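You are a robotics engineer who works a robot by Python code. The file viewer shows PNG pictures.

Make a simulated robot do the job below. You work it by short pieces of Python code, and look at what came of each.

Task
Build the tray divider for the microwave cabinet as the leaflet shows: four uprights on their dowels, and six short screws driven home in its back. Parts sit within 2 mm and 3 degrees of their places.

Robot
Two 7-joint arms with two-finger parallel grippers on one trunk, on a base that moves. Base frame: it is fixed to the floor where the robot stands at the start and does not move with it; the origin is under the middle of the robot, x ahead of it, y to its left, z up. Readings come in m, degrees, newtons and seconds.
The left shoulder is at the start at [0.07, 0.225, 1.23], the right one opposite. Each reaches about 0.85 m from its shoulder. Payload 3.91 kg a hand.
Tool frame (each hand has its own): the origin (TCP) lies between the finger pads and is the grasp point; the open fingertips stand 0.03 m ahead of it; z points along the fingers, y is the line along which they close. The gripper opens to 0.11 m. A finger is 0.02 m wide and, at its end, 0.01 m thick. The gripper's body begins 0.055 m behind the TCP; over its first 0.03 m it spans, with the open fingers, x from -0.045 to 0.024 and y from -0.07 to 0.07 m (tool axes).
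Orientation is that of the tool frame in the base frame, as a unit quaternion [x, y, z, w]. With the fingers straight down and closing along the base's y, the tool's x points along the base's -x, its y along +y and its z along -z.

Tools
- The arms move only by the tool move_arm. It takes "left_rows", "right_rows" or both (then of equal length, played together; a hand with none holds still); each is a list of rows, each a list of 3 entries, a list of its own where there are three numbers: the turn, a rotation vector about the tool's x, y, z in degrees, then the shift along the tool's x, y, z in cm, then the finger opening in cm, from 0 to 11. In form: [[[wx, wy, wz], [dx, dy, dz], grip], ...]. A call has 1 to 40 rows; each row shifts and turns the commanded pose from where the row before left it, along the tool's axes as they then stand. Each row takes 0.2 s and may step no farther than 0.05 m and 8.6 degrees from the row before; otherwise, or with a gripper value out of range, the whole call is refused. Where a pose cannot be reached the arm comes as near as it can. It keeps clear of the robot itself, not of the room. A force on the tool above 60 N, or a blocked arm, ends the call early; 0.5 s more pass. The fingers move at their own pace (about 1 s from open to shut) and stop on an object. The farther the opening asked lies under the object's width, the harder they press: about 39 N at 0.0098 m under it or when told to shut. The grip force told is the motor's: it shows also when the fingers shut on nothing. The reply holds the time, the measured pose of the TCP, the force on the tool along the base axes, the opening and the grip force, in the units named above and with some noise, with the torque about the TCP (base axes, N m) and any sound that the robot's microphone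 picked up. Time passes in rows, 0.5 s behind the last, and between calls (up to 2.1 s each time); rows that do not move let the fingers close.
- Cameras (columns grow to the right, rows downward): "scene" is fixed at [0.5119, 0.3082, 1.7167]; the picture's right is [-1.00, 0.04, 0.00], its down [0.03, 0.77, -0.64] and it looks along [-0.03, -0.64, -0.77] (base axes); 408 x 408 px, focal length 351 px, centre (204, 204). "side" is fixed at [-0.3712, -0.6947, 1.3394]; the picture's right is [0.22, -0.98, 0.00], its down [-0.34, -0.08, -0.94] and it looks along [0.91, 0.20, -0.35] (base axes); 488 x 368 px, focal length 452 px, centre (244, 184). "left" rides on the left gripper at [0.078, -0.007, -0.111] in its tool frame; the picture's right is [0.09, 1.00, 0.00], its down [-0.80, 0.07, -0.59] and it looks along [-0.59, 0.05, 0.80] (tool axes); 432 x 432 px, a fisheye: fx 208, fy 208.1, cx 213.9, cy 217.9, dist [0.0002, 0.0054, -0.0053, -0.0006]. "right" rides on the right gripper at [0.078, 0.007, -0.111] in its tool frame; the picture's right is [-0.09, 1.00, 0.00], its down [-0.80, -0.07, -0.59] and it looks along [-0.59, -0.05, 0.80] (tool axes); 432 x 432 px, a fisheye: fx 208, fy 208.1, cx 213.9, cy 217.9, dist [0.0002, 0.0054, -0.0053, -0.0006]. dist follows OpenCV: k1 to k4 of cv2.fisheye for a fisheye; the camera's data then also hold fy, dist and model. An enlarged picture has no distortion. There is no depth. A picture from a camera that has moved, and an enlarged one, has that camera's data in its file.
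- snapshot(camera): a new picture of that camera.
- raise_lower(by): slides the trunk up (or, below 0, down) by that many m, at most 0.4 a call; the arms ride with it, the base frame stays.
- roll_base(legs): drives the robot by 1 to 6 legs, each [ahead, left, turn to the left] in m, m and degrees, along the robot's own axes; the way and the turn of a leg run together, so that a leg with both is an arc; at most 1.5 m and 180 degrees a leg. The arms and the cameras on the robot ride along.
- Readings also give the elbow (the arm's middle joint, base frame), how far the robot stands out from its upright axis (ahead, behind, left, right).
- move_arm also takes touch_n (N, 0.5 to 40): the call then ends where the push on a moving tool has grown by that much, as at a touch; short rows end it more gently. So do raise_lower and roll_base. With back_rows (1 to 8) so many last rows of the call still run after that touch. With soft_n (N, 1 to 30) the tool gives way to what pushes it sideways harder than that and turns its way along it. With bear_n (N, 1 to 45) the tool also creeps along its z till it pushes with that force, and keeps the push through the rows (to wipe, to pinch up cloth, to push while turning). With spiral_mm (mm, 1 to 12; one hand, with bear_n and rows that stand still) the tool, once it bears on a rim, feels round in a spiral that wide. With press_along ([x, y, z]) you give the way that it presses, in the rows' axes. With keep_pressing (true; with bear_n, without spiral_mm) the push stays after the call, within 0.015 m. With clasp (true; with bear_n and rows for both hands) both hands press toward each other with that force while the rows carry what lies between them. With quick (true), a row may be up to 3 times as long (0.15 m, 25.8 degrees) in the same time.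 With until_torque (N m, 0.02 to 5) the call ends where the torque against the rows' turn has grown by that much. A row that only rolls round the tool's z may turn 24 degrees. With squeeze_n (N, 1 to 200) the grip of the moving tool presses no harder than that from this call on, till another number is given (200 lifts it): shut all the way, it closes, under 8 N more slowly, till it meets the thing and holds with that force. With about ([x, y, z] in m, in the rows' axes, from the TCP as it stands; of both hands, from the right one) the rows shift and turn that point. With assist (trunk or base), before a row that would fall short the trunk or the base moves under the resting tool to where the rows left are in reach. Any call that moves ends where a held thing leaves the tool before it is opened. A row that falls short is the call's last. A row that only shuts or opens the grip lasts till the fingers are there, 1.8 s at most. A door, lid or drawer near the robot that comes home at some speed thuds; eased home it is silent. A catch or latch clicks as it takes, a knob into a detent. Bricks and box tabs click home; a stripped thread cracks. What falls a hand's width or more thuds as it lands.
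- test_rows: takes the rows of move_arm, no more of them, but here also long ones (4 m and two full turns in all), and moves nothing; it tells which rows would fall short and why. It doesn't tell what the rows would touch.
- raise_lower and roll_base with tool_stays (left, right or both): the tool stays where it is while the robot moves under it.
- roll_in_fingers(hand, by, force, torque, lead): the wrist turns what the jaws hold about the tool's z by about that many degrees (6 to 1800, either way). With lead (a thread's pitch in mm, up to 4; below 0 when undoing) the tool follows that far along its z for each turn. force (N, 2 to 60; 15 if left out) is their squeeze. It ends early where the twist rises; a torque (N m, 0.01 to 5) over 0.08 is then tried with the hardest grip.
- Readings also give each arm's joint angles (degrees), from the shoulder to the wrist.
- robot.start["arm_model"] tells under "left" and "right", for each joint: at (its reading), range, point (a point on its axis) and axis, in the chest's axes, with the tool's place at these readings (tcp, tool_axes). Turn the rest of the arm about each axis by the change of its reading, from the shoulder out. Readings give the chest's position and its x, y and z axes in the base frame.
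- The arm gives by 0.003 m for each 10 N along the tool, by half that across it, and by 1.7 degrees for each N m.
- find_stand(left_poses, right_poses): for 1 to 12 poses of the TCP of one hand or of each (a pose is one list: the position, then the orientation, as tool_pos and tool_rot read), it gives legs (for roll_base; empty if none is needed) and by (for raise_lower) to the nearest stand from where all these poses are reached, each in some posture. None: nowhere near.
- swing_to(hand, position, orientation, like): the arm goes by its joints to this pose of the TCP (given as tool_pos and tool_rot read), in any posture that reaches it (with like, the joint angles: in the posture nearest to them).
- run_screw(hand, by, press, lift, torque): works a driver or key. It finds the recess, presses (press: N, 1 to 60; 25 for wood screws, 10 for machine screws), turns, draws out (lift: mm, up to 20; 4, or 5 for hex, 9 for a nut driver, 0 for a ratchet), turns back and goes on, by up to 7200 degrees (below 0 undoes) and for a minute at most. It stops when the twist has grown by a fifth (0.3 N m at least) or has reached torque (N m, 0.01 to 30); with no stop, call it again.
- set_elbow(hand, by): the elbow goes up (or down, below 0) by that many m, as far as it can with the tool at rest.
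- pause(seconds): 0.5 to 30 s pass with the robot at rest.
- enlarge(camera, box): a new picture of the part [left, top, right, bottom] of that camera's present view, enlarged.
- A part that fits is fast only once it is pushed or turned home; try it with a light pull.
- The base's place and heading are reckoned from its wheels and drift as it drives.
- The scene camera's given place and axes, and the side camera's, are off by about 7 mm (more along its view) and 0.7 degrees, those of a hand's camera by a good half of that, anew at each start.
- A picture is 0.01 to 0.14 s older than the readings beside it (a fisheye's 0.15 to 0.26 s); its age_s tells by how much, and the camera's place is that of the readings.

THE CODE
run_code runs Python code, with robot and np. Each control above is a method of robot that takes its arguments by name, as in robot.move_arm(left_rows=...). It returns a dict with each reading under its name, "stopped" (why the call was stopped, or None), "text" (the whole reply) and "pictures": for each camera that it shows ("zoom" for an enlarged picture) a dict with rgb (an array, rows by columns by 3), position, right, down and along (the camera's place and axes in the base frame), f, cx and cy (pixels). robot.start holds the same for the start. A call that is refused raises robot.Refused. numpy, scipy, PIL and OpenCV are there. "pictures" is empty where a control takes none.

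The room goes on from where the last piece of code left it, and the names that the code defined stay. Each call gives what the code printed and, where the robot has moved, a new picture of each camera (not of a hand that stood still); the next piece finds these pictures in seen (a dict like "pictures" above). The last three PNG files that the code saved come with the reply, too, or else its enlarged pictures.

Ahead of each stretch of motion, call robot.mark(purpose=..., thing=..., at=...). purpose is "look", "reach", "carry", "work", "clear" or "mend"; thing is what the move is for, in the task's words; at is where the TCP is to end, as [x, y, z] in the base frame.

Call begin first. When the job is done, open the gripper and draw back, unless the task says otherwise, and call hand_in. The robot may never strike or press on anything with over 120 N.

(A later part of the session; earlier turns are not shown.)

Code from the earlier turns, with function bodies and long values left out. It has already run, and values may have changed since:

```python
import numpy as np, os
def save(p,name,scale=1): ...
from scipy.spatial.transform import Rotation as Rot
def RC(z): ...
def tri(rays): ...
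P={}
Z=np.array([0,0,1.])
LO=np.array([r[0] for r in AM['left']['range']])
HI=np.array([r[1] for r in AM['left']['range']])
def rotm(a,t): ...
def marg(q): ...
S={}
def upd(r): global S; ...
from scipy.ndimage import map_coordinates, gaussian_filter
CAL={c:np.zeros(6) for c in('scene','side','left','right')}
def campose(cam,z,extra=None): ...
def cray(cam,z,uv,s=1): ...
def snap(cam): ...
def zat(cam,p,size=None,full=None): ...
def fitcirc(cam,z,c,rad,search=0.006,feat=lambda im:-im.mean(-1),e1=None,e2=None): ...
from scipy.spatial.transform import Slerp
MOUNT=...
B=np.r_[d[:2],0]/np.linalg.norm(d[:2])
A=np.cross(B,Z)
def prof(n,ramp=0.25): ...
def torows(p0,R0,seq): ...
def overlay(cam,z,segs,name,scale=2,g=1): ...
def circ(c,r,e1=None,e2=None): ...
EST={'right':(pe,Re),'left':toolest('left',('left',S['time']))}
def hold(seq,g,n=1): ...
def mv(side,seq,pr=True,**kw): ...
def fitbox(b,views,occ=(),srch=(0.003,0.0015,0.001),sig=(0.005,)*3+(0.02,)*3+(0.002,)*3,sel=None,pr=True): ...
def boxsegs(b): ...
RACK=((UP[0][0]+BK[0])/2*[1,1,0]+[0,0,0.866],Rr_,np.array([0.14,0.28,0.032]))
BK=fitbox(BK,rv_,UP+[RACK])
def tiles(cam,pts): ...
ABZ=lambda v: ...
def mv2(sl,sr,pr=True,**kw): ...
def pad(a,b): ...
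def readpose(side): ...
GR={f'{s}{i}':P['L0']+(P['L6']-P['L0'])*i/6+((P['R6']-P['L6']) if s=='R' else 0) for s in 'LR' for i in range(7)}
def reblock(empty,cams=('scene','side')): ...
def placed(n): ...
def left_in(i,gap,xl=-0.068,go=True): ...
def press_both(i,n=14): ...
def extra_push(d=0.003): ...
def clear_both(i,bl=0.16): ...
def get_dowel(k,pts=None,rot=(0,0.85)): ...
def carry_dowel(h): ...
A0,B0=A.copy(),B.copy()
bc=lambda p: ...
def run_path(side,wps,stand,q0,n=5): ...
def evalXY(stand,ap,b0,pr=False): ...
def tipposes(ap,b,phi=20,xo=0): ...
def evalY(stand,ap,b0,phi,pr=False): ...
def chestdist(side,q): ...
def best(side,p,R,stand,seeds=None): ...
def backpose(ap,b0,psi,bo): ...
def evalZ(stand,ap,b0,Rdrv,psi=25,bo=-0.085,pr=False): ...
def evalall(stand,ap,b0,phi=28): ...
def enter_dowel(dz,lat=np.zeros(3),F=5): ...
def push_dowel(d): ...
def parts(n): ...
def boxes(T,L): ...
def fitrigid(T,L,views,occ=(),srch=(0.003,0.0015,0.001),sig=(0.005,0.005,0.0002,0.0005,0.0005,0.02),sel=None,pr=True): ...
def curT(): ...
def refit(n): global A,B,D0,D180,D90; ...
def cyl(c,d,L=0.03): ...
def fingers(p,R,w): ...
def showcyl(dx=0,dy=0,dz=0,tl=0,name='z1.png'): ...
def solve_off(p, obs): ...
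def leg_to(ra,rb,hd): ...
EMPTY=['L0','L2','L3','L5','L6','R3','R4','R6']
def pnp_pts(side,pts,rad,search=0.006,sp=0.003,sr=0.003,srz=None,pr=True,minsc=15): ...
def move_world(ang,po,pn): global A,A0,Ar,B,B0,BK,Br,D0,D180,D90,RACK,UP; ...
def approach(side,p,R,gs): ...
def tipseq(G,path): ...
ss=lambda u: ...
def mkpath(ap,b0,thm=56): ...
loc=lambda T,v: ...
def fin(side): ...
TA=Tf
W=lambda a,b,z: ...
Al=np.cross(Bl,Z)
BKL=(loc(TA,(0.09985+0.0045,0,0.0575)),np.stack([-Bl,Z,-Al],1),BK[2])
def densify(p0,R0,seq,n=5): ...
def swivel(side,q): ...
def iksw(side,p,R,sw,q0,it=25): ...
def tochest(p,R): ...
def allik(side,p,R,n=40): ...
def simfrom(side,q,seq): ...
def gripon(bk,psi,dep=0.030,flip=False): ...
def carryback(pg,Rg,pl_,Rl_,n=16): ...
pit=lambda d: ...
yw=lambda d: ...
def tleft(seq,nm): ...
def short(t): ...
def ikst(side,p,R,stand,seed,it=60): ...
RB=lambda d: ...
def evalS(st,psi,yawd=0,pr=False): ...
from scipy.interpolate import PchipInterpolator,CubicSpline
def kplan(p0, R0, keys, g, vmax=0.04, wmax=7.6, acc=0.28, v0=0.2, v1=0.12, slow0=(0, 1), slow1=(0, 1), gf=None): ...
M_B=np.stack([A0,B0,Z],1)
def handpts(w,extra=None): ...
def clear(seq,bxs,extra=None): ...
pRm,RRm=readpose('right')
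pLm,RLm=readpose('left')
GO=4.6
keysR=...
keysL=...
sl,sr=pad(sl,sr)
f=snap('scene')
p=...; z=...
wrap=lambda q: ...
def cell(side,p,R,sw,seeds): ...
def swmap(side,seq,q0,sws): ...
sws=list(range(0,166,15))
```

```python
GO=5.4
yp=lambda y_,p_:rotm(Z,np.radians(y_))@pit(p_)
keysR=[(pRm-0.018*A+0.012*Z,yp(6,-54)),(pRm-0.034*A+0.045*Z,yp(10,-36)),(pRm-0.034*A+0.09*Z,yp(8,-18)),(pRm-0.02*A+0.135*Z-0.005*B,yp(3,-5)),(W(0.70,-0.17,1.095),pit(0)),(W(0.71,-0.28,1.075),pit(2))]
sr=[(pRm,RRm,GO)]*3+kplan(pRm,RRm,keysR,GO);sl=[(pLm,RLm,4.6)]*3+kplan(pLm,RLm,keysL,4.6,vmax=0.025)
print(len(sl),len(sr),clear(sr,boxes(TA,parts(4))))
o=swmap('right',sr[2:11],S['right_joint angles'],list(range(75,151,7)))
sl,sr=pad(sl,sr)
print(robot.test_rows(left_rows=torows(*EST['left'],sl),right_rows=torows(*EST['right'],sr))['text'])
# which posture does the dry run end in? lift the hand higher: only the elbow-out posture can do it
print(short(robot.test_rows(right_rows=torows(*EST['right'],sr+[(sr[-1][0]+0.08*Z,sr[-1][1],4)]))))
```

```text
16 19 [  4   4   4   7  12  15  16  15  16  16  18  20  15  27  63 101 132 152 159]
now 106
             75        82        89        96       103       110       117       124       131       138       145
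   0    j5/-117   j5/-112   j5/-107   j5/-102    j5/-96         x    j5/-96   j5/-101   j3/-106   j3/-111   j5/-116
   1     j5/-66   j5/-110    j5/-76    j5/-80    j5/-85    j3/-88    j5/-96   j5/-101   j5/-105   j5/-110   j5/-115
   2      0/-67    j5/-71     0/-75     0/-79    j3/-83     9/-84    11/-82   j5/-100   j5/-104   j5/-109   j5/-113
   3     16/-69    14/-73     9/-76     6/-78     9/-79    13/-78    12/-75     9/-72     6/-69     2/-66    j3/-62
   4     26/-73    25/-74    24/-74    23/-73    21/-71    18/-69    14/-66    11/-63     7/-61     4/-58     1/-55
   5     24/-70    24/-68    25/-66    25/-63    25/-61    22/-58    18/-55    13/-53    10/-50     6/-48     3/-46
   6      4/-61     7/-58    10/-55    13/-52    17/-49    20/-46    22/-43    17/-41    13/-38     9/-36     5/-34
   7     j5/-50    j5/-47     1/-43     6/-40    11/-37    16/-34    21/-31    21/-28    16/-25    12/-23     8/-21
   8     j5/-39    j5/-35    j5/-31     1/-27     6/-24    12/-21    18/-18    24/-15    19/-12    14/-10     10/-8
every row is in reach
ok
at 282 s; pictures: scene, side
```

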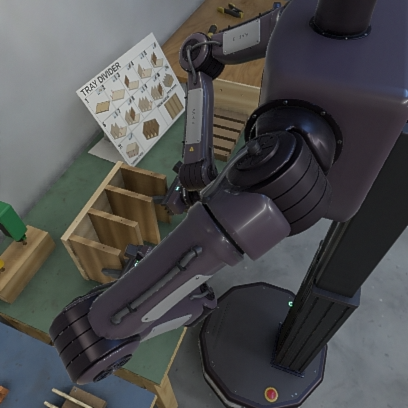

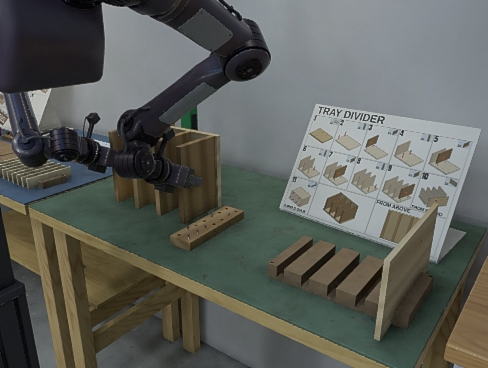

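```python
sr=[(pRm,RRm,0),(pRm,RRm,GO)]+kplan(pRm,RRm,keysR,GO);sl=[(pLm,RLm,0),(pLm,RLm,4.6)]+kplan(pLm,RLm,keysL,4.6,vmax=0.025)
sl,sr=pad(sl,sr)
robot.mark(purpose='clear',thing='the divider lying on its front',at=sr[-1][0].tolist())
r=mv2(sl,sr)
print(bc(np.array(S['left_elbow'])),bc(np.array(S['right_elbow'])))
```

```text
left t 287.1 |  | [0.6693, 0.0751, 1.0211] F [-0.3, 0.9, 0.0] M [0.0, 0.01, 0.0] w 0.0458 0.0 q [  26   98 -109  131   45  -22 -115] off [-2.7  1.9  1.1] [-0.35  0.02  0.18]
right t 287.1 |  | [0.5416, -0.5352, 1.0743] F [0.1, -0.1, 0.6] M [-0.01, 0.02, 0.0] w 0.054 0.0 q [ 105   55 -124  114  -68    1  -33] off [-2.5 -0.  -0.7] [-0.07 -0.11  0.21]
[0.349 0.488 1.435] [ 0.547 -0.493  1.451]
at 287 s; pictures: scene, right, left, side
```

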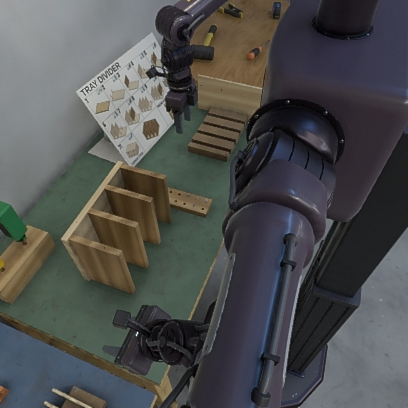

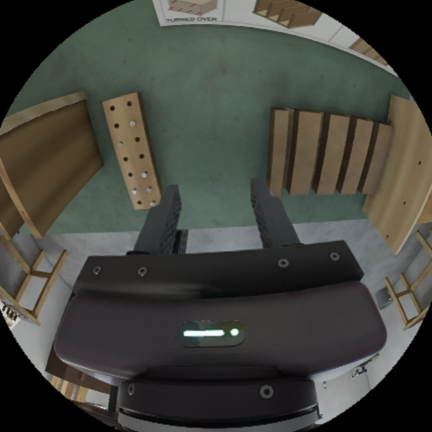

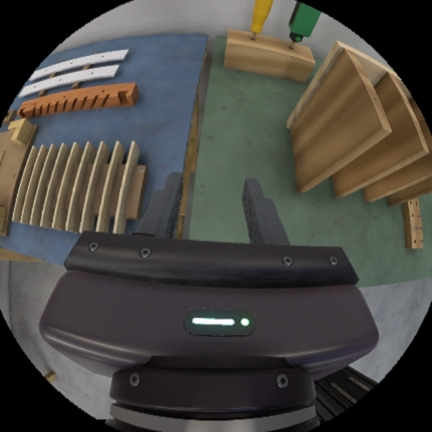

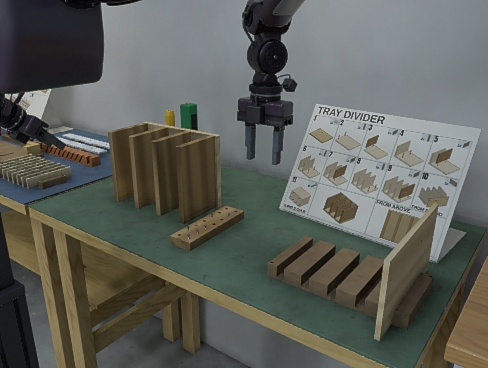

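```python
def fitlying(T,pr=True,sel=None,occ=()):
    vs=tiles('side',[loc(T,v) for v in((-0.08,-0.12,0.02),(-0.08,-0.1,0.11),(-0.08,0.07,0.11),(0.07,-0.12,0.01),(0.07,-0.09,0.11),(0.07,0.07,0.11))])+tiles('scene',[loc(T,v) for v in((0.09,-0.08,0.05),(0.09,0.08,0.05),(-0.02,0.1,0.1),(-0.02,0.12,0.0),(0,-0.05,0.12))])
    return fitrigid(T,parts(4),vs,sig=(0.002,0.004,0.004,0.02,0.005,0.005),sel=sel,occ=occ,pr=pr)
TA=fitlying(TA);print(bc(TA[0]),np.degrees(np.arcsin(TA[1][2,1:])))
leg=leg_to(0.31,-0.025,-6.5);print(leg,S['robot x, y, heading'])
xyh0=np.array(S['robot x, y, heading'])
robot.mark(purpose='reach',thing='the back and the electric driver',at=(BK[0]+0.045*Z).tolist())
r=upd(robot.roll_base(legs=[leg]));print(r['stopped'],S['robot x, y, heading'],S['chest position'])
r=upd(robot.pause(seconds=0.6))
for s_ in('left','right'): EST[s_]=readpose(s_);print(bc(EST[s_][0]))
```

```text
rigid n [68, 80, 76, 110, 156, 147, 116, 122, 111, 100, 126] med 0.12 d [-0.34  0.43  0.55] [0.14 0.07 0.19] sd [0.03 0.03 0.02] [0.01 0.02 0.01]
[0.8   0.051 0.95 ] [-0.0852  0.0251]
[np.float64(0.0168), np.float64(0.007), np.float64(-7.3)] [0.2574, -0.1431, -22.2]
None [0.2775, -0.146, -30.0] [0.283, -0.1468, 1.4139]
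[0.652 0.292 1.021]
[ 0.687 -0.331  1.075]
at 289 s; pictures: scene, right, left, side, 1299_zoom.png, 1300_zoom.png, 1301_zoom.png
```

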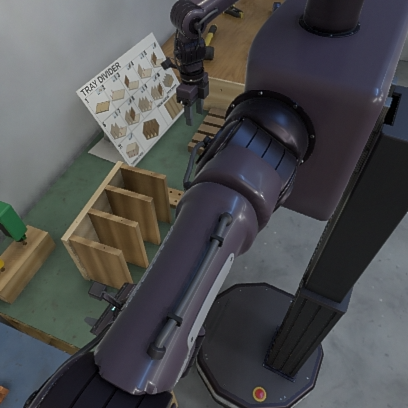

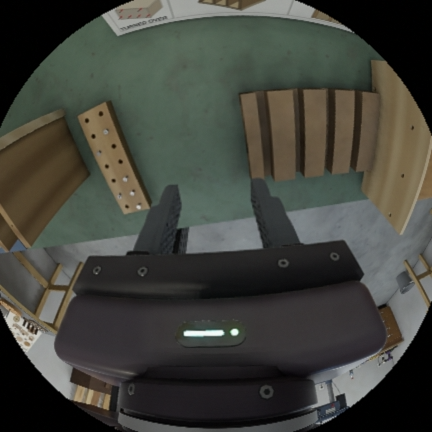

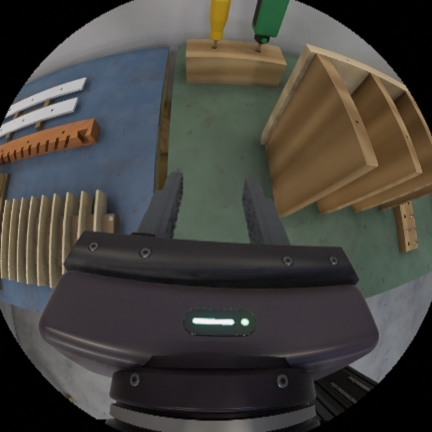

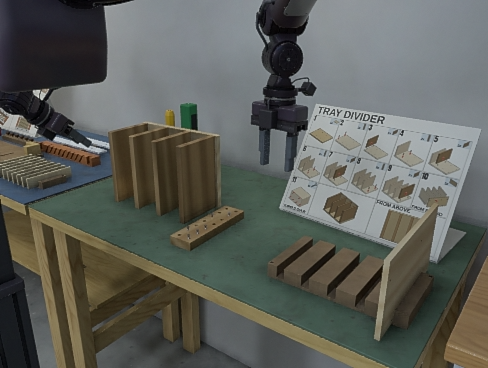

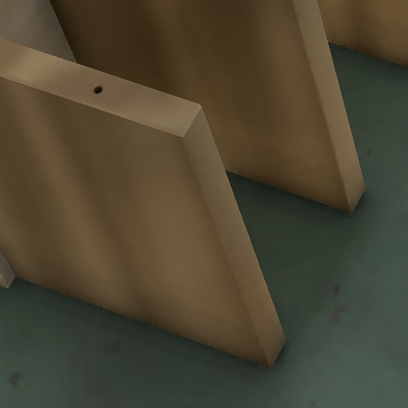

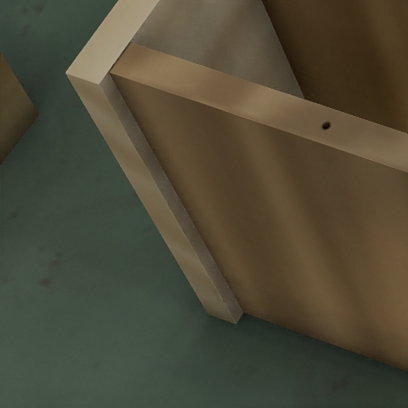

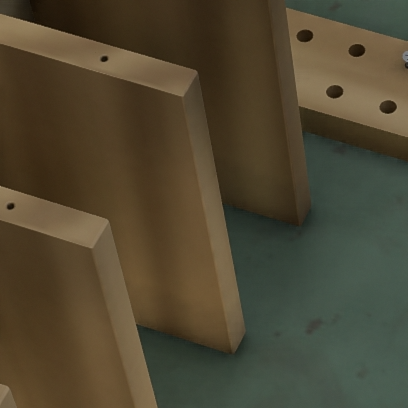

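```python
def handview(side,pts,size=None):
    # enlarged views with the camera placed by the averaged tool reading
    f=snap(side);p,R=readpose(side);mp,mR=MOUNT[side];out=[]
    Rf=Rot.from_matrix(RC(f)).as_matrix();dR=R@mR@Rf.T
    for q in pts:
        z=dict(zat(side,q,size=size,full=f));z['position']=p+R@mp
        for k in('right','down','along'): z[k]=dR@np.array(z[k])
        out.append((side,z))
    return out
vl=handview('left',[loc(TA,v) for v in((0.09,0.12,0.0),(0.09,0.12,0.12),(-0.08,0.12,0.12),(-0.08,0.12,0),(0.09,-0.03,0.1),(-0.05,0.0,0.13))],90)
Tl=fitrigid(TA,parts(4),vl,srch=(0.006,0.003,0.0015,0.001),sig=(0.003,0.006,0.006,0.02,0.005,0.005))
print('left sees',ABZ(Tl[0]-TA[0]),np.degrees(Rot.from_matrix(Tl[1]@TA[1].T).as_rotvec()).round(2))
vr=handview('right',[loc(TA,v) for v in((0.09,-0.12,0.0),(0.09,-0.12,0.12),(-0.08,-0.12,0.12),(-0.08,-0.12,0))],90)
Tr=fitrigid(TA,parts(4),vr,srch=(0.006,0.003,0.0015,0.001),sig=(0.003,0.006,0.006,0.02,0.005,0.005))
print('right sees',ABZ(Tr[0]-TA[0]),np.degrees(Rot.from_matrix(Tr[1]@TA[1].T).as_rotvec()).round(2))
reblock(EMPTY,cams=('side',))
for k,(c,z) in zip(EMPTY,handview('right',[GR[k] for k in EMPTY])):
    p,r_,e,sc=fitcirc('right',z,GR[k],0.0045,0.007);print(k,ABZ(p-GR[k]),round(r_*1000,2),round(e*1000,2),round(sc))
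vb=handview('right',[BK[0]+BK[1]@v for v in((0.13,0,0.06),(-0.13,0,0.06),(0,0,0.06),(0.13,0,-0.03),(-0.13,0,-0.03))],90)
Bf=fitbox(BK,vb,[RACK],srch=(0.008,0.004,0.002,0.001),sig=(0.006,0.006,0.003,0.01,0.01,0.02,1e-5,1e-5,1e-5));print(ABZ(Bf[0]-BK[0]))
c,z=handview('left',[P['edh']])[0]
for k in('edh','mdh'):
    c,z=handview('left',[P[k]])[0];im=overlay('left',z,[circ(P[k],0.004)],None,2);save(im,k+'.png')
```

```text
rigid n [165, 127, 41, 38, 251, 90] med 0.14 d [-0.74 -0.53 -1.6 ] [-0.23  0.14 -0.01] sd [0.03 0.04 0.03] [0.01 0.02 0.01]
left sees [ 1.6  -0.52 -0.74] [ 0.06  0.12 -0.23]
rigid n [73, 52, 33, 55] med 0.15 d [ 0.66 -0.94 -1.57] [-0.19  0.   -0.24] sd [0.13 0.14 0.14] [0.07 0.03 0.04]
right sees [ 1.58 -0.92  0.66] [ 0.23 -0.09 -0.19]
block moved 8 [-0.02  0.  ] deg 0.01 res 0.07
L0 [1.12 0.51 0.  ] 4.47 0.02 84
L2 [1.05 0.25 0.  ] 4.48 0.02 79
L3 [1.04 0.13 0.  ] 4.48 0.02 80
L5 [ 1.08 -0.06  0.  ] 4.47 0.01 78
L6 [ 1.03 -0.17  0.  ] 4.46 0.02 80
R3 [1.21 0.15 0.  ] 4.49 0.01 69
R4 [1.18 0.03 0.  ] 4.49 0.01 57
R6 [ 1.06 -0.22  0.  ] 4.49 0.02 61
fit n [16, 35, 33, 15, 32] med 0.04 d [-1.42 -0.29 -1.31] [ 0.16 -0.05 -0.25] dims [270.1   9.1 145.2] sd [0.04 0.08 0.07] [0.04 0.04 0.05]
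[-1.43 -0.26 -1.31]
at 289 s; pictures: edh.png, mdh.png
```

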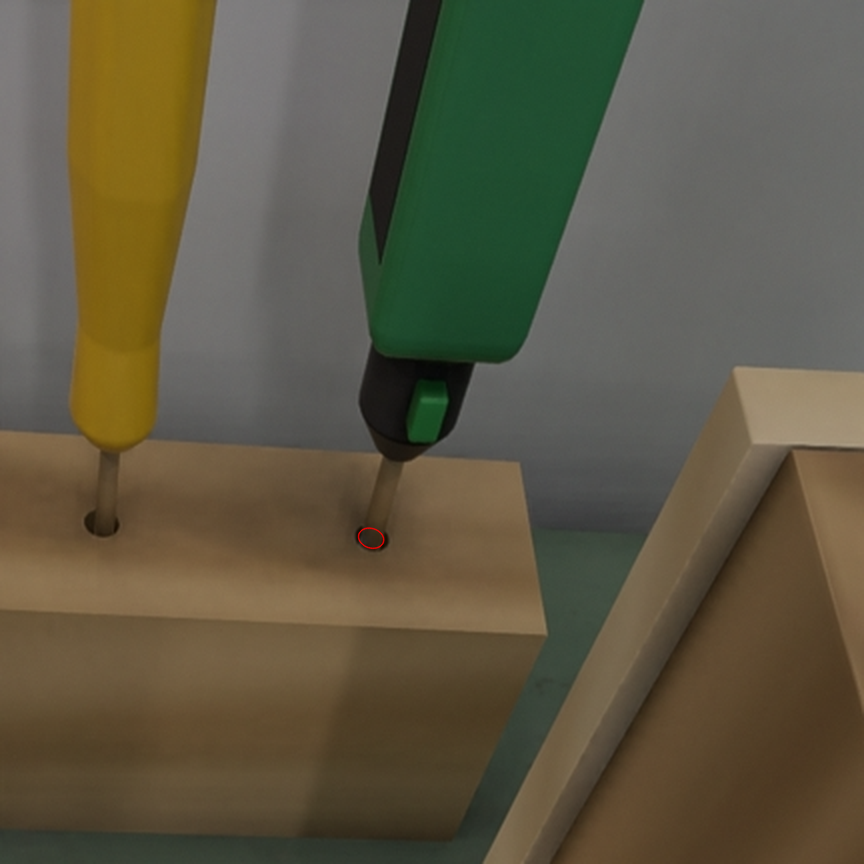

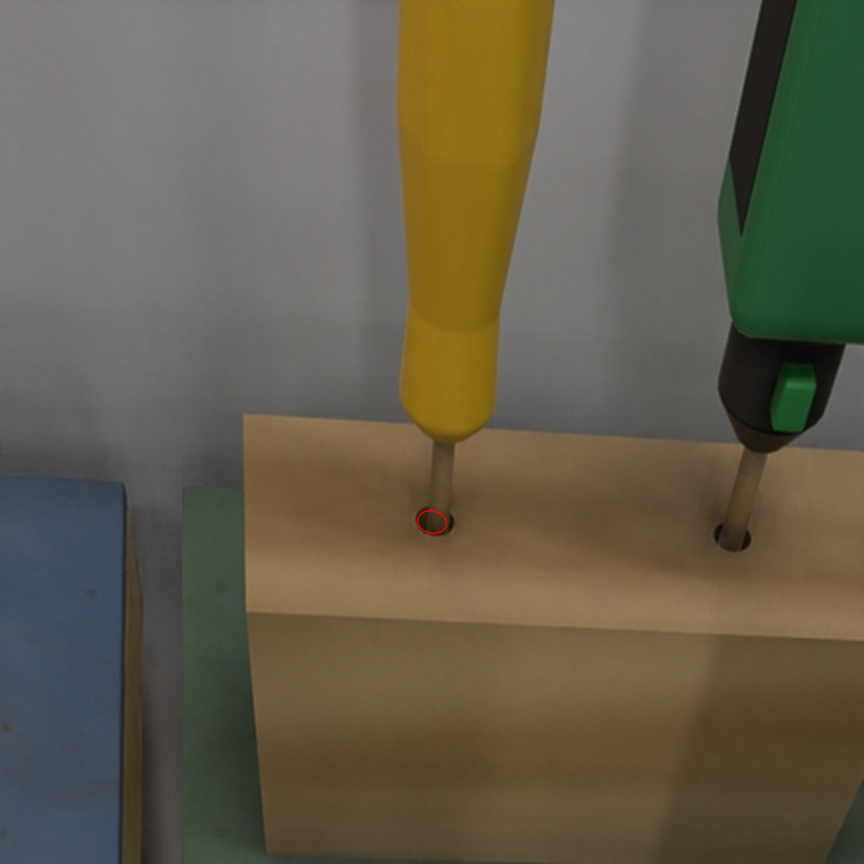

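```python
po=TA[0].copy();pn=po+0.0017*A-0.0006*B;Qw=rotm(Z,np.radians(-0.21))
move_world(-0.21,po,pn);TA=(np.r_[pn[:2],po[2]],Qw@TA[1]);M_B=np.stack([A0,B0,Z],1)
Bl=TA[1][:,1].copy();Bl[2]=0;Bl/=np.linalg.norm(Bl);Al=np.cross(Bl,Z)
BKL=(loc(TA,(0.09985+0.0045,0,0.0575)),np.stack([-Bl,Z,-Al],1),BK[2])
print(ABZ(Bf[0]-BK[0]))
PSI=12;DEP=0.036
pg,Rg=gripon(BK,PSI,DEP);pl_,Rl_=gripon(BKL,PSI,DEP)
p0,R0=EST['right']
Rb=BK[1]
sr=kplan(p0,R0,[((p0+pg)/2*[1,1,0]+1.068*Z,Slerp([0,1],Rot.from_matrix([R0,Rg]))(0.55).as_matrix()),(pg+0.09*Z+0.025*Rb[:,1],Rg),(pg+0.062*Z,Rg),(pg,Rg)],4.2,slow1=(0.07,0.02))
sr=hold(sr,4.2,1)
print(len(sr),clear(sr,[BK,RACK]))
def carry2(pg,Rg,pl_,Rl_,h=0.012):
    sp=Slerp([0,1],Rot.from_matrix([Rg,Rl_]));r_=lambda t:sp(t).as_matrix();m=lambda t,z,da=0:np.r_[((1-t)*pg+t*pl_)[:2],z]+da*A0
    return [(pg+0.035*Z,Rg),(m(0.04,pg[2]+0.068),r_(0.02)),(m(0.25,1.06),r_(0.27)),(m(0.5,1.09),r_(0.6)),(m(0.75,1.105),r_(0.92)),(m(0.95,1.09),Rl_),(pl_+h*Z,Rl_)]
sc_=kplan(pg,Rg,carry2(pg,Rg,pl_,Rl_),0,slow0=(0.04,0.015),slow1=(0.02,0.012))
print(len(sc_),robot.test_rows(right_rows=torows(p0,R0,sr[1::2]+sc_))['text'])
```

```text
[-0.64 -0.18 -1.31]
15 [162 161 160 153 116  81  47  26  16  16  16  16  16  13  13]
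26 every row is in reach
at 289 s; pictures: scene, side
```

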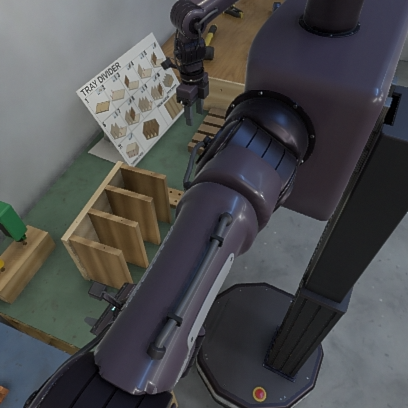

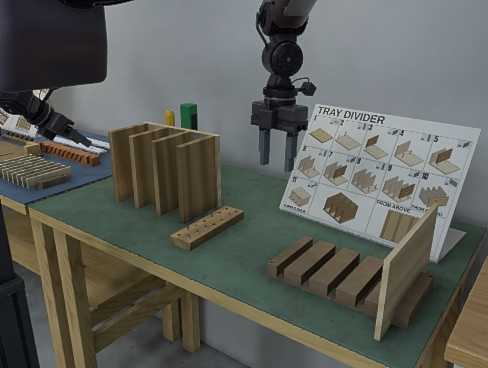

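```python
fs,fd=snap('scene'),snap('side')
LF=[tri([cray('side',fd,a_),cray('scene',fs,b_)]) for a_,b_ in(((316,104),(76,91)),((481,128),(153,33)),((279,208),(133,167)),((436,263),(190,103)))]
print([(bc(p),e) for p,e in LF]);LF=np.array([p for p,e in LF])
ex=LF[1]+LF[3]-LF[0]-LF[2];ez=LF[0]+LF[1]-LF[2]-LF[3];dims=np.array([np.linalg.norm(ex)/2,0.01,np.linalg.norm(ez)/2]);ex/=np.linalg.norm(ex);ez-=ex*(ez@ex);ez/=np.linalg.norm(ez)
LEAF=(LF.mean(0),np.stack([ex,np.cross(ez,ex),ez],1),dims)
print(clear(sr,[LEAF]))
robot.mark(purpose='reach',thing='the back',at=pg.tolist())
r=mv('right',sr)
```

```text
[(array([ 1.033, -0.249,  1.116]), [np.float64(1.2), np.float64(1.2)]), (array([ 0.974, -0.662,  1.117]), [np.float64(1.7), np.float64(1.7)]), (array([ 0.88 , -0.233,  0.86 ]), [np.float64(2.9), np.float64(2.9)]), (array([ 0.831, -0.645,  0.856]), [np.float64(3.4), np.float64(3.4)])]
[209 206 202 197 192 188 184 178 169 160 151 142 133 128 128]
t 292.9 |  | [0.3639, -0.8312, 0.9648] F [-0.6, 0.1, 0.6] M [-0.02, 0.01, -0.02] w 0.0419 0.1 q [  83   59 -124   57  -65   16  -94] off [-0.4 -1.1  0.1] [-0.06  0.18 -0.03]
at 293 s; pictures: scene, right, side
```

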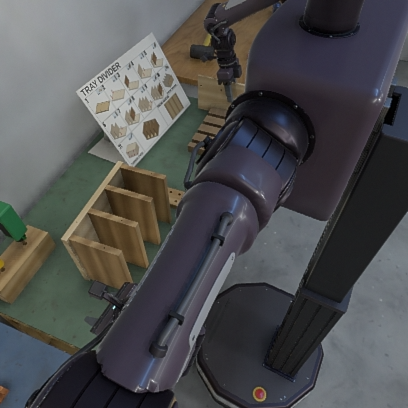

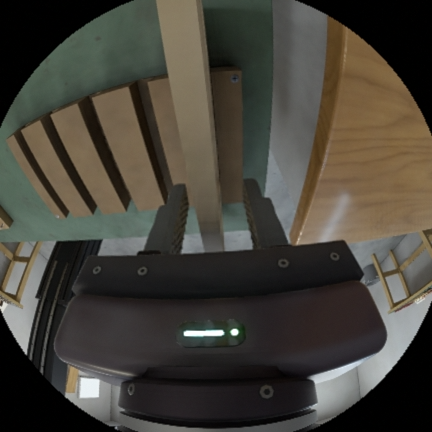

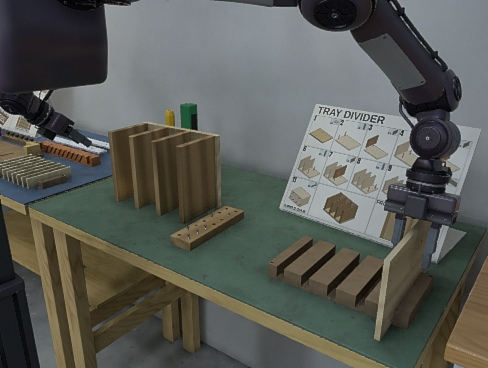

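```python
r=mv('right',approach('right',pg,Rg,[(0.7,2.0),(1,0),(1,0),(1,0),(1,0)]))
print(r.get('right_mean force'))
pm,Rm=readpose('right');BKt=(Rm.T@(BK[0]-pm),Rm.T@BK[1],BK[2])
g_=np.stack(np.meshgrid(np.linspace(-.5,.5,28),[-.5,.5],np.linspace(-.5,.5,15)),-1).reshape(-1,3)*BK[2]
bpts=BKt[0]+g_@BKt[1].T
BLK=((GR['L3']+GR['R3'])/2*[1,1,0]+0.866*Z,np.stack([A0,B0,Z],1),np.array([0.22,0.07,0.034]))
TAB=(W(0.8,-0.15,0.80),M_B,np.array([0.58,1.1,0.099]))
p0,R0=EST['right']
def carry2(pg,Rg,pl_,Rl_,h=0.010):
    sp=Slerp([0,1],Rot.from_matrix([Rg,Rl_]));r_=lambda t:sp(t).as_matrix();m=lambda t,z,da=0:np.r_[((1-t)*pg+t*pl_)[:2],z]+da*A0
    return [(pg+0.036*Z,Rg),(m(0.03,pg[2]+0.066),r_(0.02)),(m(0.18,1.065),r_(0.25)),(m(0.38,1.09),r_(0.6)),(m(0.6,1.10),r_(0.93)),(m(0.8,1.095),Rl_),(m(0.97,1.08),Rl_),(pl_+h*Z,Rl_)]
sc_=kplan(p0,R0,carry2(p0,R0,pl_,Rl_),0,slow0=(0.04,0.014),slow1=(0.025,0.012),wmax=7)
print(len(sc_))
for nm,bx in(('rack',[RACK]),('leaf',[LEAF]),('blk',[BLK]),('div',boxes(TA,parts(4)))): print(nm,clear([(p,R,0.9) for p,R,g in sc_],bx,bpts))
print(robot.test_rows(right_rows=torows(p0,R0,sc_))['text'])
```

```text
t 294.7 |  | [0.3638, -0.8308, 0.9655] F [0.1, -0.2, 1.0] M [0.02, 0.15, -0.01] w 0.0087 38.8 q [  83   59 -124   57  -66   16  -94] off [-0.5 -0.7  0.8] [ 0.08  0.27 -0.04]
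[-0.05, 0.14, 0.5]
30
rack [  0   0  12  28  41  47  49  50  51  57  71  94 117 138 159 174 172 173 176 184 201 218 231 251 276 300 317 326 330 333]
leaf [ 36  41  48  56  65  70  75  80  85  90  97 103 110 117 124 132 140 148 156 164 170 173 176 178 185 196 206 212 215 216]
blk [398 403 409 409 391 350 308 267 230 197 168 143 126 114 112 121 136 152 169 161 150 148 145 142 142 149 157 162 162 160]
div [480 480 480 472 454 435 415 383 342 303 266 231 198 168 138 110  83  58  35  21  30  35  32  22  20  15  10   6  10  10]
every row is in reach
at 295 s; pictures: scene, right, side
```

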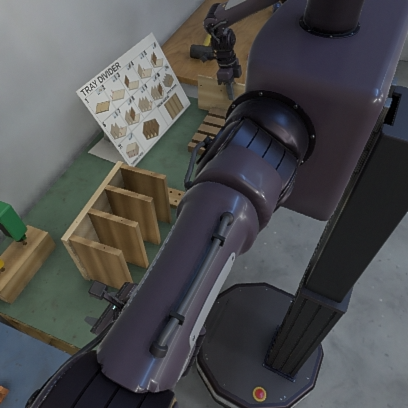

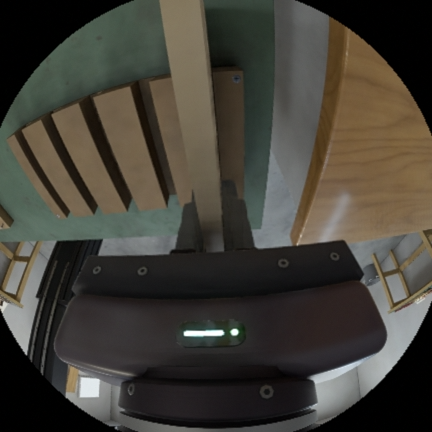

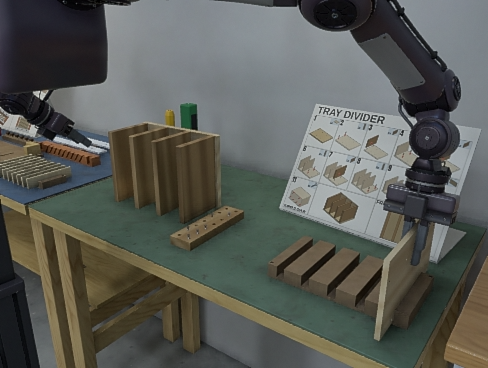

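```python
def carry2(pg,Rg,pl_,Rl_,h=0.010):
    sp=Slerp([0,1],Rot.from_matrix([Rg,Rl_]));r_=lambda t:sp(t).as_matrix();m=lambda t,z,da=0:np.r_[((1-t)*pg+t*pl_)[:2],z]+da*A0
    return [(pg+0.036*Z,Rg),(m(0.03,pg[2]+0.066),r_(0.02)),(m(0.18,1.065),r_(0.25)),(m(0.38,1.095),r_(0.62)),(m(0.58,1.11),r_(0.94)),(m(0.8,1.108),Rl_),(m(0.985,1.093),Rl_),(pl_+h*Z,Rl_)]
# hand pose that puts the held back on its place
def hand_for(bk,BKt): R=bk[1]@BKt[1].T;return bk[0]-R@BKt[0],R
pl_,Rl_=hand_for(BKL,BKt)
sc_=hold(kplan(p0,R0,carry2(p0,R0,pl_,Rl_),0,slow0=(0.04,0.014),slow1=(0.035,0.012),wmax=7),0,2)
cl=clear([(p,R,0.9) for p,R,g in sc_],boxes(TA,parts(4)),bpts);print(cl)
t=robot.test_rows(right_rows=torows(p0,R0,sc_));print(t['text'])
assert 'every row' in t['text'] and cl.min()>=8
robot.mark(purpose='carry',thing='the back',at=pl_.tolist())
r=mv('right',sc_)
r=upd(robot.pause(seconds=0.7));print(r['right_wrist_force'],r['right_moment'])
```

```text
[480 480 480 471 453 434 413 378 337 299 263 228 197 168 140 113  88  65  47  39  43  48  44  31  21  26  19  15  14  14  10  10  10]
every row is in reach
t 302.2 |  | [0.6693, -0.2215, 1.0634] F [-0.1, -0.5, -2.4] M [0.04, 0.08, 0.02] w 0.0087 39.3 q [ 10   7 -91  89  70  -6 -78] off [-3.1  3.  -0.2] [ 0.08 -0.21  0.29]
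[0.3, 0.1, -2.5] [0.01, 0.08, 0.0]
at 303 s; pictures: scene, right, side
```

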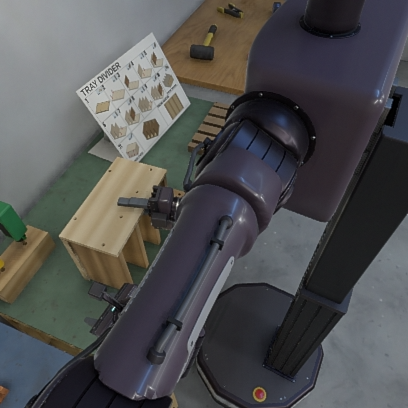

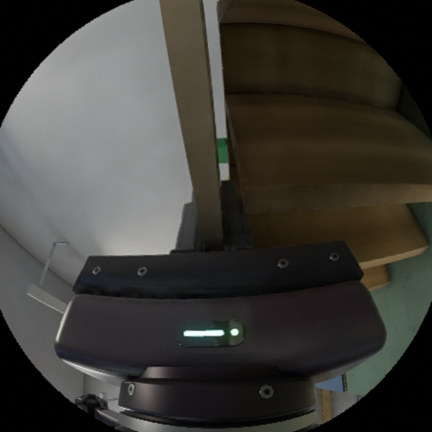

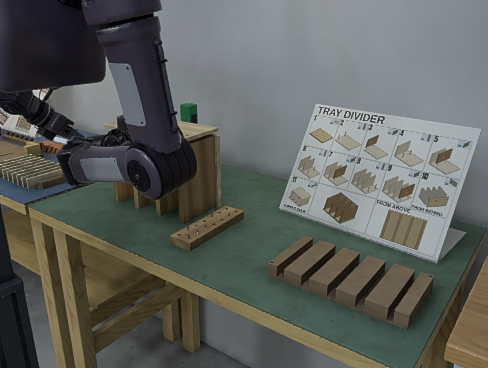

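```python
BH=[(-0.1215,0.0335),(-0.0405,0.0335),(0.0405,0.0335),(0.1215,0.0335),(-0.081,-0.065),(0.081,-0.065)]   # along length (to the right), toward top edge
def rel(bk):
    o=bk[0]-BKL[0];rv=np.degrees(Rot.from_matrix(bk[1]@BKL[1].T).as_rotvec());print('back off (ahead,left,up) mm',(np.array([Al,Bl,Z])@o*1000).round(2),'turn',(np.array([Al,Bl,Z])@rv).round(2));return o
def fitback(b0,left=True,srch=(0.005,0.002,0.001)):
    cs=[b0[0]+b0[1]@v for v in((-0.11,0,0.05),(-0.11,0,-0.05),(0.11,0,-0.05),(0.11,0,0.05),(0,0,-0.05))]
    vs=tiles('scene',cs)+tiles('side',[cs[2],cs[0]])
    if left:
        vl=handview('left',[loc(TA,v) for v in((0.09,0.12,0.0),(0.09,0.12,0.12),(-0.08,0.12,0.12),(-0.08,0.12,0))],80)
        Tl=fitrigid(TA,parts(4),vl,occ=[b0],srch=(0.003,0.0015,0.001),sig=(0.003,0.006,0.006,0.02,0.005,0.005),pr=False)
        Q=TA[1]@Tl[1].T
        for c,z in vl[:2]:
            o,R=campose('left',z);o2=Q@(o-Tl[0])+TA[0];R0_=Q@Rot.from_matrix(RC(z)).as_matrix();z['position']=o2-R0_@CAL['left'][3:];z['right'],z['down'],z['along']=R0_.T
        vs+=vl[:2]
    b=fitbox(b0,vs,boxes(TA,parts(4))[:0],srch=srch,sig=(0.005,0.005,0.005,0.03,0.03,0.03,1e-5,1e-5,1e-5),sel=lambda q,i,cam:not(q[2]>0.9 and abs(q[0])<0.4));return b,vs
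pm,Rm=readpose('right');b0=(pm+Rm@BKt[0],Rm@BKt[1],BK[2]);rel(b0)
bf,vs=fitback(b0);rel(bf)
def holes(bf,cam='scene',idx=range(6)):
    f=snap(cam);out={}
    for i in idx:
        x_,z_=BH[i];c=bf[0]+bf[1]@[x_,0.0045,z_];z=zat(cam,c,full=f)
        p,r_,e,sc=fitcirc(cam,z,c,0.004,0.003,feat=lambda im:np.abs(im-np.median(im,(0,1))).sum(-1),e1=bf[1][:,0],e2=bf[1][:,2]);out[i]=p
        print(i,'in back',((p-bf[0])@bf[1]*1000).round(2),'r %.2f e %.2f sc %d'%(r_*1000,e*1000,sc),'in divider',((p-TA[0])@TA[1]*1000).round(2))
    return out
holes(bf)
z=zat('scene',bf[0],size=130);save(overlay('scene',z,boxsegs(bf),None,2),'z1.png')
save(np.hstack([overlay(c,z,boxsegs(bf),None,1,0.8)[:368] for c,z in vs[5:9]]),'z2.png')
```

```text
back off (ahead,left,up) mm [-3.88  1.04  9.88] turn [ 0.17 -0.1   0.24]
fit n [28, 33, 18, 21, 10, 37, 16, 42, 22] med 0.04 d [-2.11  0.35 -0.2 ] [-0.05  0.06  0.14] dims [270.1   9.1 145.2] sd [0.04 0.04 0.04] [0.04 0.02 0.01]
back off (ahead,left,up) mm [-3.7   3.14 10.24] turn [ 0.02 -0.04  0.3 ]
0 in back [-121.63    4.5    32.58] r 4.09 e 0.05 sc 129 in divider [119.29 124.57  94.42]
1 in back [-40.56   4.5   32.49] r 4.08 e 0.04 sc 140 in divider [119.13  43.51  93.91]
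2 in back [40.47  4.5  32.45] r 4.07 e 0.06 sc 150 in divider [118.98 -37.52  93.45]
3 in back [121.52   4.5   32.46] r 4.07 e 0.05 sc 158 in divider [ 118.82 -118.57   93.03]
4 in back [-81.02   4.5  -64.89] r 3.96 e 0.08 sc 102 in divider [119.33  84.48  -3.26]
5 in back [ 81.1    4.5  -65.02] r 4.04 e 0.06 sc 139 in divider [119.02 -77.64  -4.24]
at 303 s; pictures: z1.png, z2.png
```

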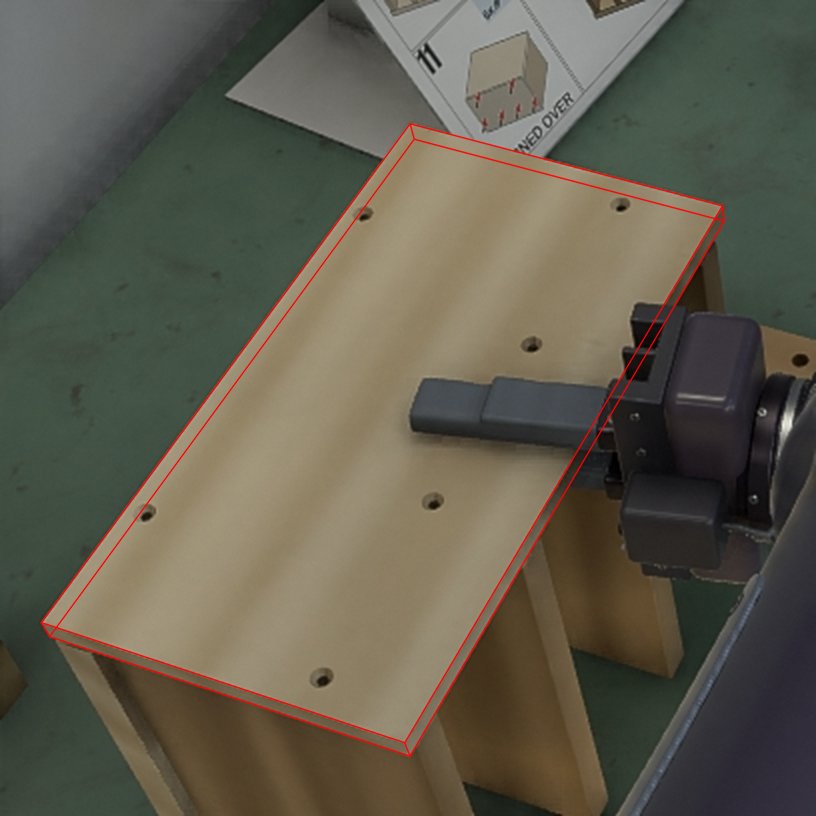

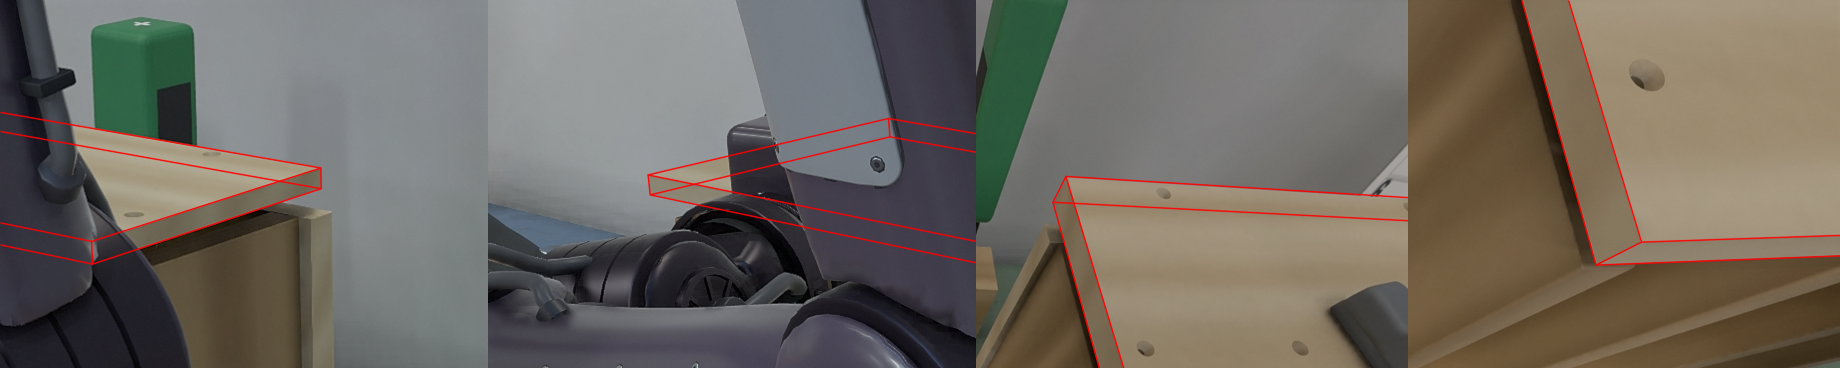

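```python
BH=[(-0.1215,0.0325),(-0.0405,0.0325),(0.0405,0.0325),(0.1215,0.0325),(-0.081,-0.065),(0.081,-0.065)]
def moveback(bf,dz,n,still=2,**kw):
    p0,R0=EST['right'];rv=Rot.from_matrix(BKL[1]@bf[1].T).as_rotvec();tgt=BKL[0]+dz*Z;seq=[]
    for t in prof(n,0.4):
        Q=Rot.from_rotvec(rv*t).as_matrix();seq.append((bf[0]+(tgt-bf[0])*t+Q@(p0-bf[0]),Q@R0,0))
    r=mv('right',hold(seq,0,still),**kw);EST['right']=seq[-1][:2];return r
r=moveback(bf,0.0018,4);r=upd(robot.pause(seconds=0.7));print(r['right_wrist_force'],r['right_moment'])
bf,vs=fitback((BKL[0]+0.0018*Z,BKL[1],BK[2]),srch=(0.003,0.0012,0.0008));rel(bf);_=holes(bf)
save(np.hstack([overlay(c,z,[],None,1,0.8)[:368] for c,z in vs[5:9]]),'z2.png')
```

```text
t 304.1 |  | [0.6719, -0.2277, 1.0562] F [0.3, 0.6, -2.1] M [0.04, 0.07, 0.02] w 0.0087 38.7 q [ 10   7 -91  87  70  -6 -77] off [-1.6 -0.1  1.1] [ 0.01 -0.13  0.43]
[-0.2, 0.2, -1.1] [0.01, 0.08, 0.0]
fit n [29, 33, 19, 23, 10, 38, 17, 6, 4] med 0.04 d [ 0.34  0.51 -1.14] [ 0.07  0.29 -0.01] dims [270.1   9.1 145.2] sd [0.04 0.04 0.05] [0.04 0.02 0.02]
back off (ahead,left,up) mm [ 1.14 -0.34  2.31] turn [ 0.01 -0.07  0.29]
0 in back [-121.48    4.5    32.46] r 4.06 e 0.08 sc 123 in divider [111.31 120.97  89.44]
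1 in back [-40.48   4.5   32.46] r 4.07 e 0.04 sc 142 in divider [111.17  39.97  89.04]
2 in back [40.53  4.5  32.48] r 4.07 e 0.06 sc 150 in divider [111.04 -41.04  88.65]
3 in back [121.57   4.5   32.46] r 4.07 e 0.04 sc 153 in divider [ 110.9  -122.08   88.22]
4 in back [-80.92   4.5  -64.86] r 3.93 e 0.09 sc 104 in divider [111.41  80.9   -8.08]
5 in back [ 81.07   4.5  -64.97] r 4.06 e 0.05 sc 140 in divider [111.14 -81.09  -9.01]
at 305 s; pictures: scene, right, side, z2.png
```

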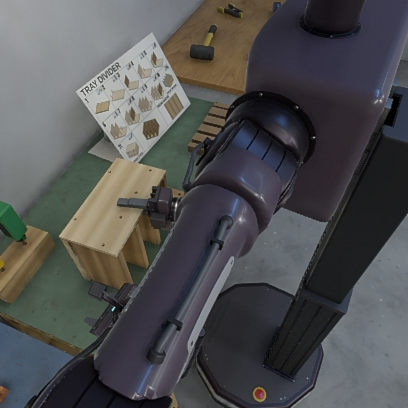

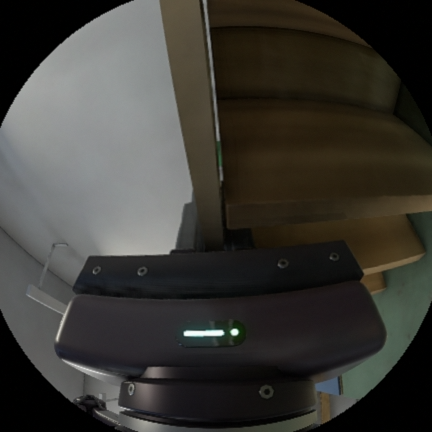

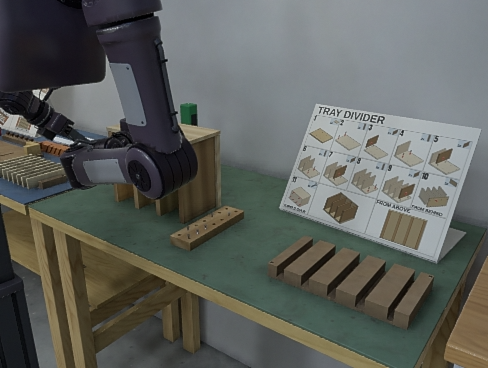

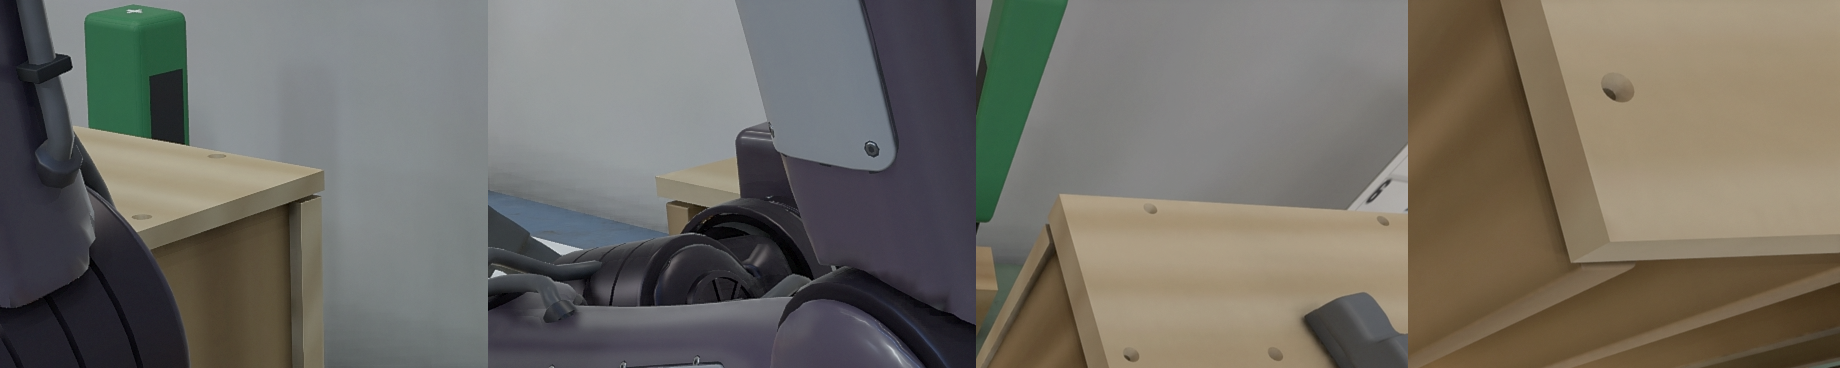

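```python
r=moveback(bf,-0.0002,3);r=upd(robot.pause(seconds=0.7));print(r['right_wrist_force'],r['right_moment'])
bf,vs=fitback(BKL,srch=(0.002,0.0012,0.0008));rel(bf);_=holes(bf)
save(np.hstack([overlay(c,z,[],None,1,0.8)[:368] for c,z in vs[5:9]]),'z2.png')
```

```text
t 305.9 |  | [0.6721, -0.226, 1.0547] F [-0.4, -0.9, 4.5] M [-0.06, 0.34, 0.2] w 0.0087 38.9 q [ 10   7 -90  86  70  -6 -77] off [-0.6  0.7  2. ] [-0.11 -0.07  0.26]
[-0.2, -1.2, 3.2] [0.06, 0.09, 0.02]
fit n [30, 34, 17, 21, 10, 36, 16, 9, 4] med 0.03 d [ 0.35  0.13 -1.09] [-0.03 -0.22  0.04] dims [270.1   9.1 145.2] sd [0.04 0.05 0.05] [0.04 0.02 0.02]
back off (ahead,left,up) mm [ 1.09 -0.35  0.13] turn [-0.04  0.03 -0.22]
0 in back [-121.49    4.5    32.49] r 4.06 e 0.05 sc 129 in divider [109.07 121.26  88.43]
1 in back [-40.45   4.5   32.44] r 4.10 e 0.05 sc 136 in divider [109.01  40.22  88.7 ]
2 in back [40.51  4.5  32.44] r 4.07 e 0.06 sc 150 in divider [108.95 -40.75  89.01]
3 in back [121.6    4.5   32.46] r 4.05 e 0.06 sc 156 in divider [ 108.89 -121.83   89.34]
4 in back [-80.96   4.5  -64.92] r 3.98 e 0.06 sc 110 in divider [109.03  80.35  -8.82]
5 in back [ 81.11   4.5  -64.99] r 4.06 e 0.05 sc 141 in divider [108.9  -81.72  -8.26]
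at 307 s; pictures: scene, side, z2.png
```

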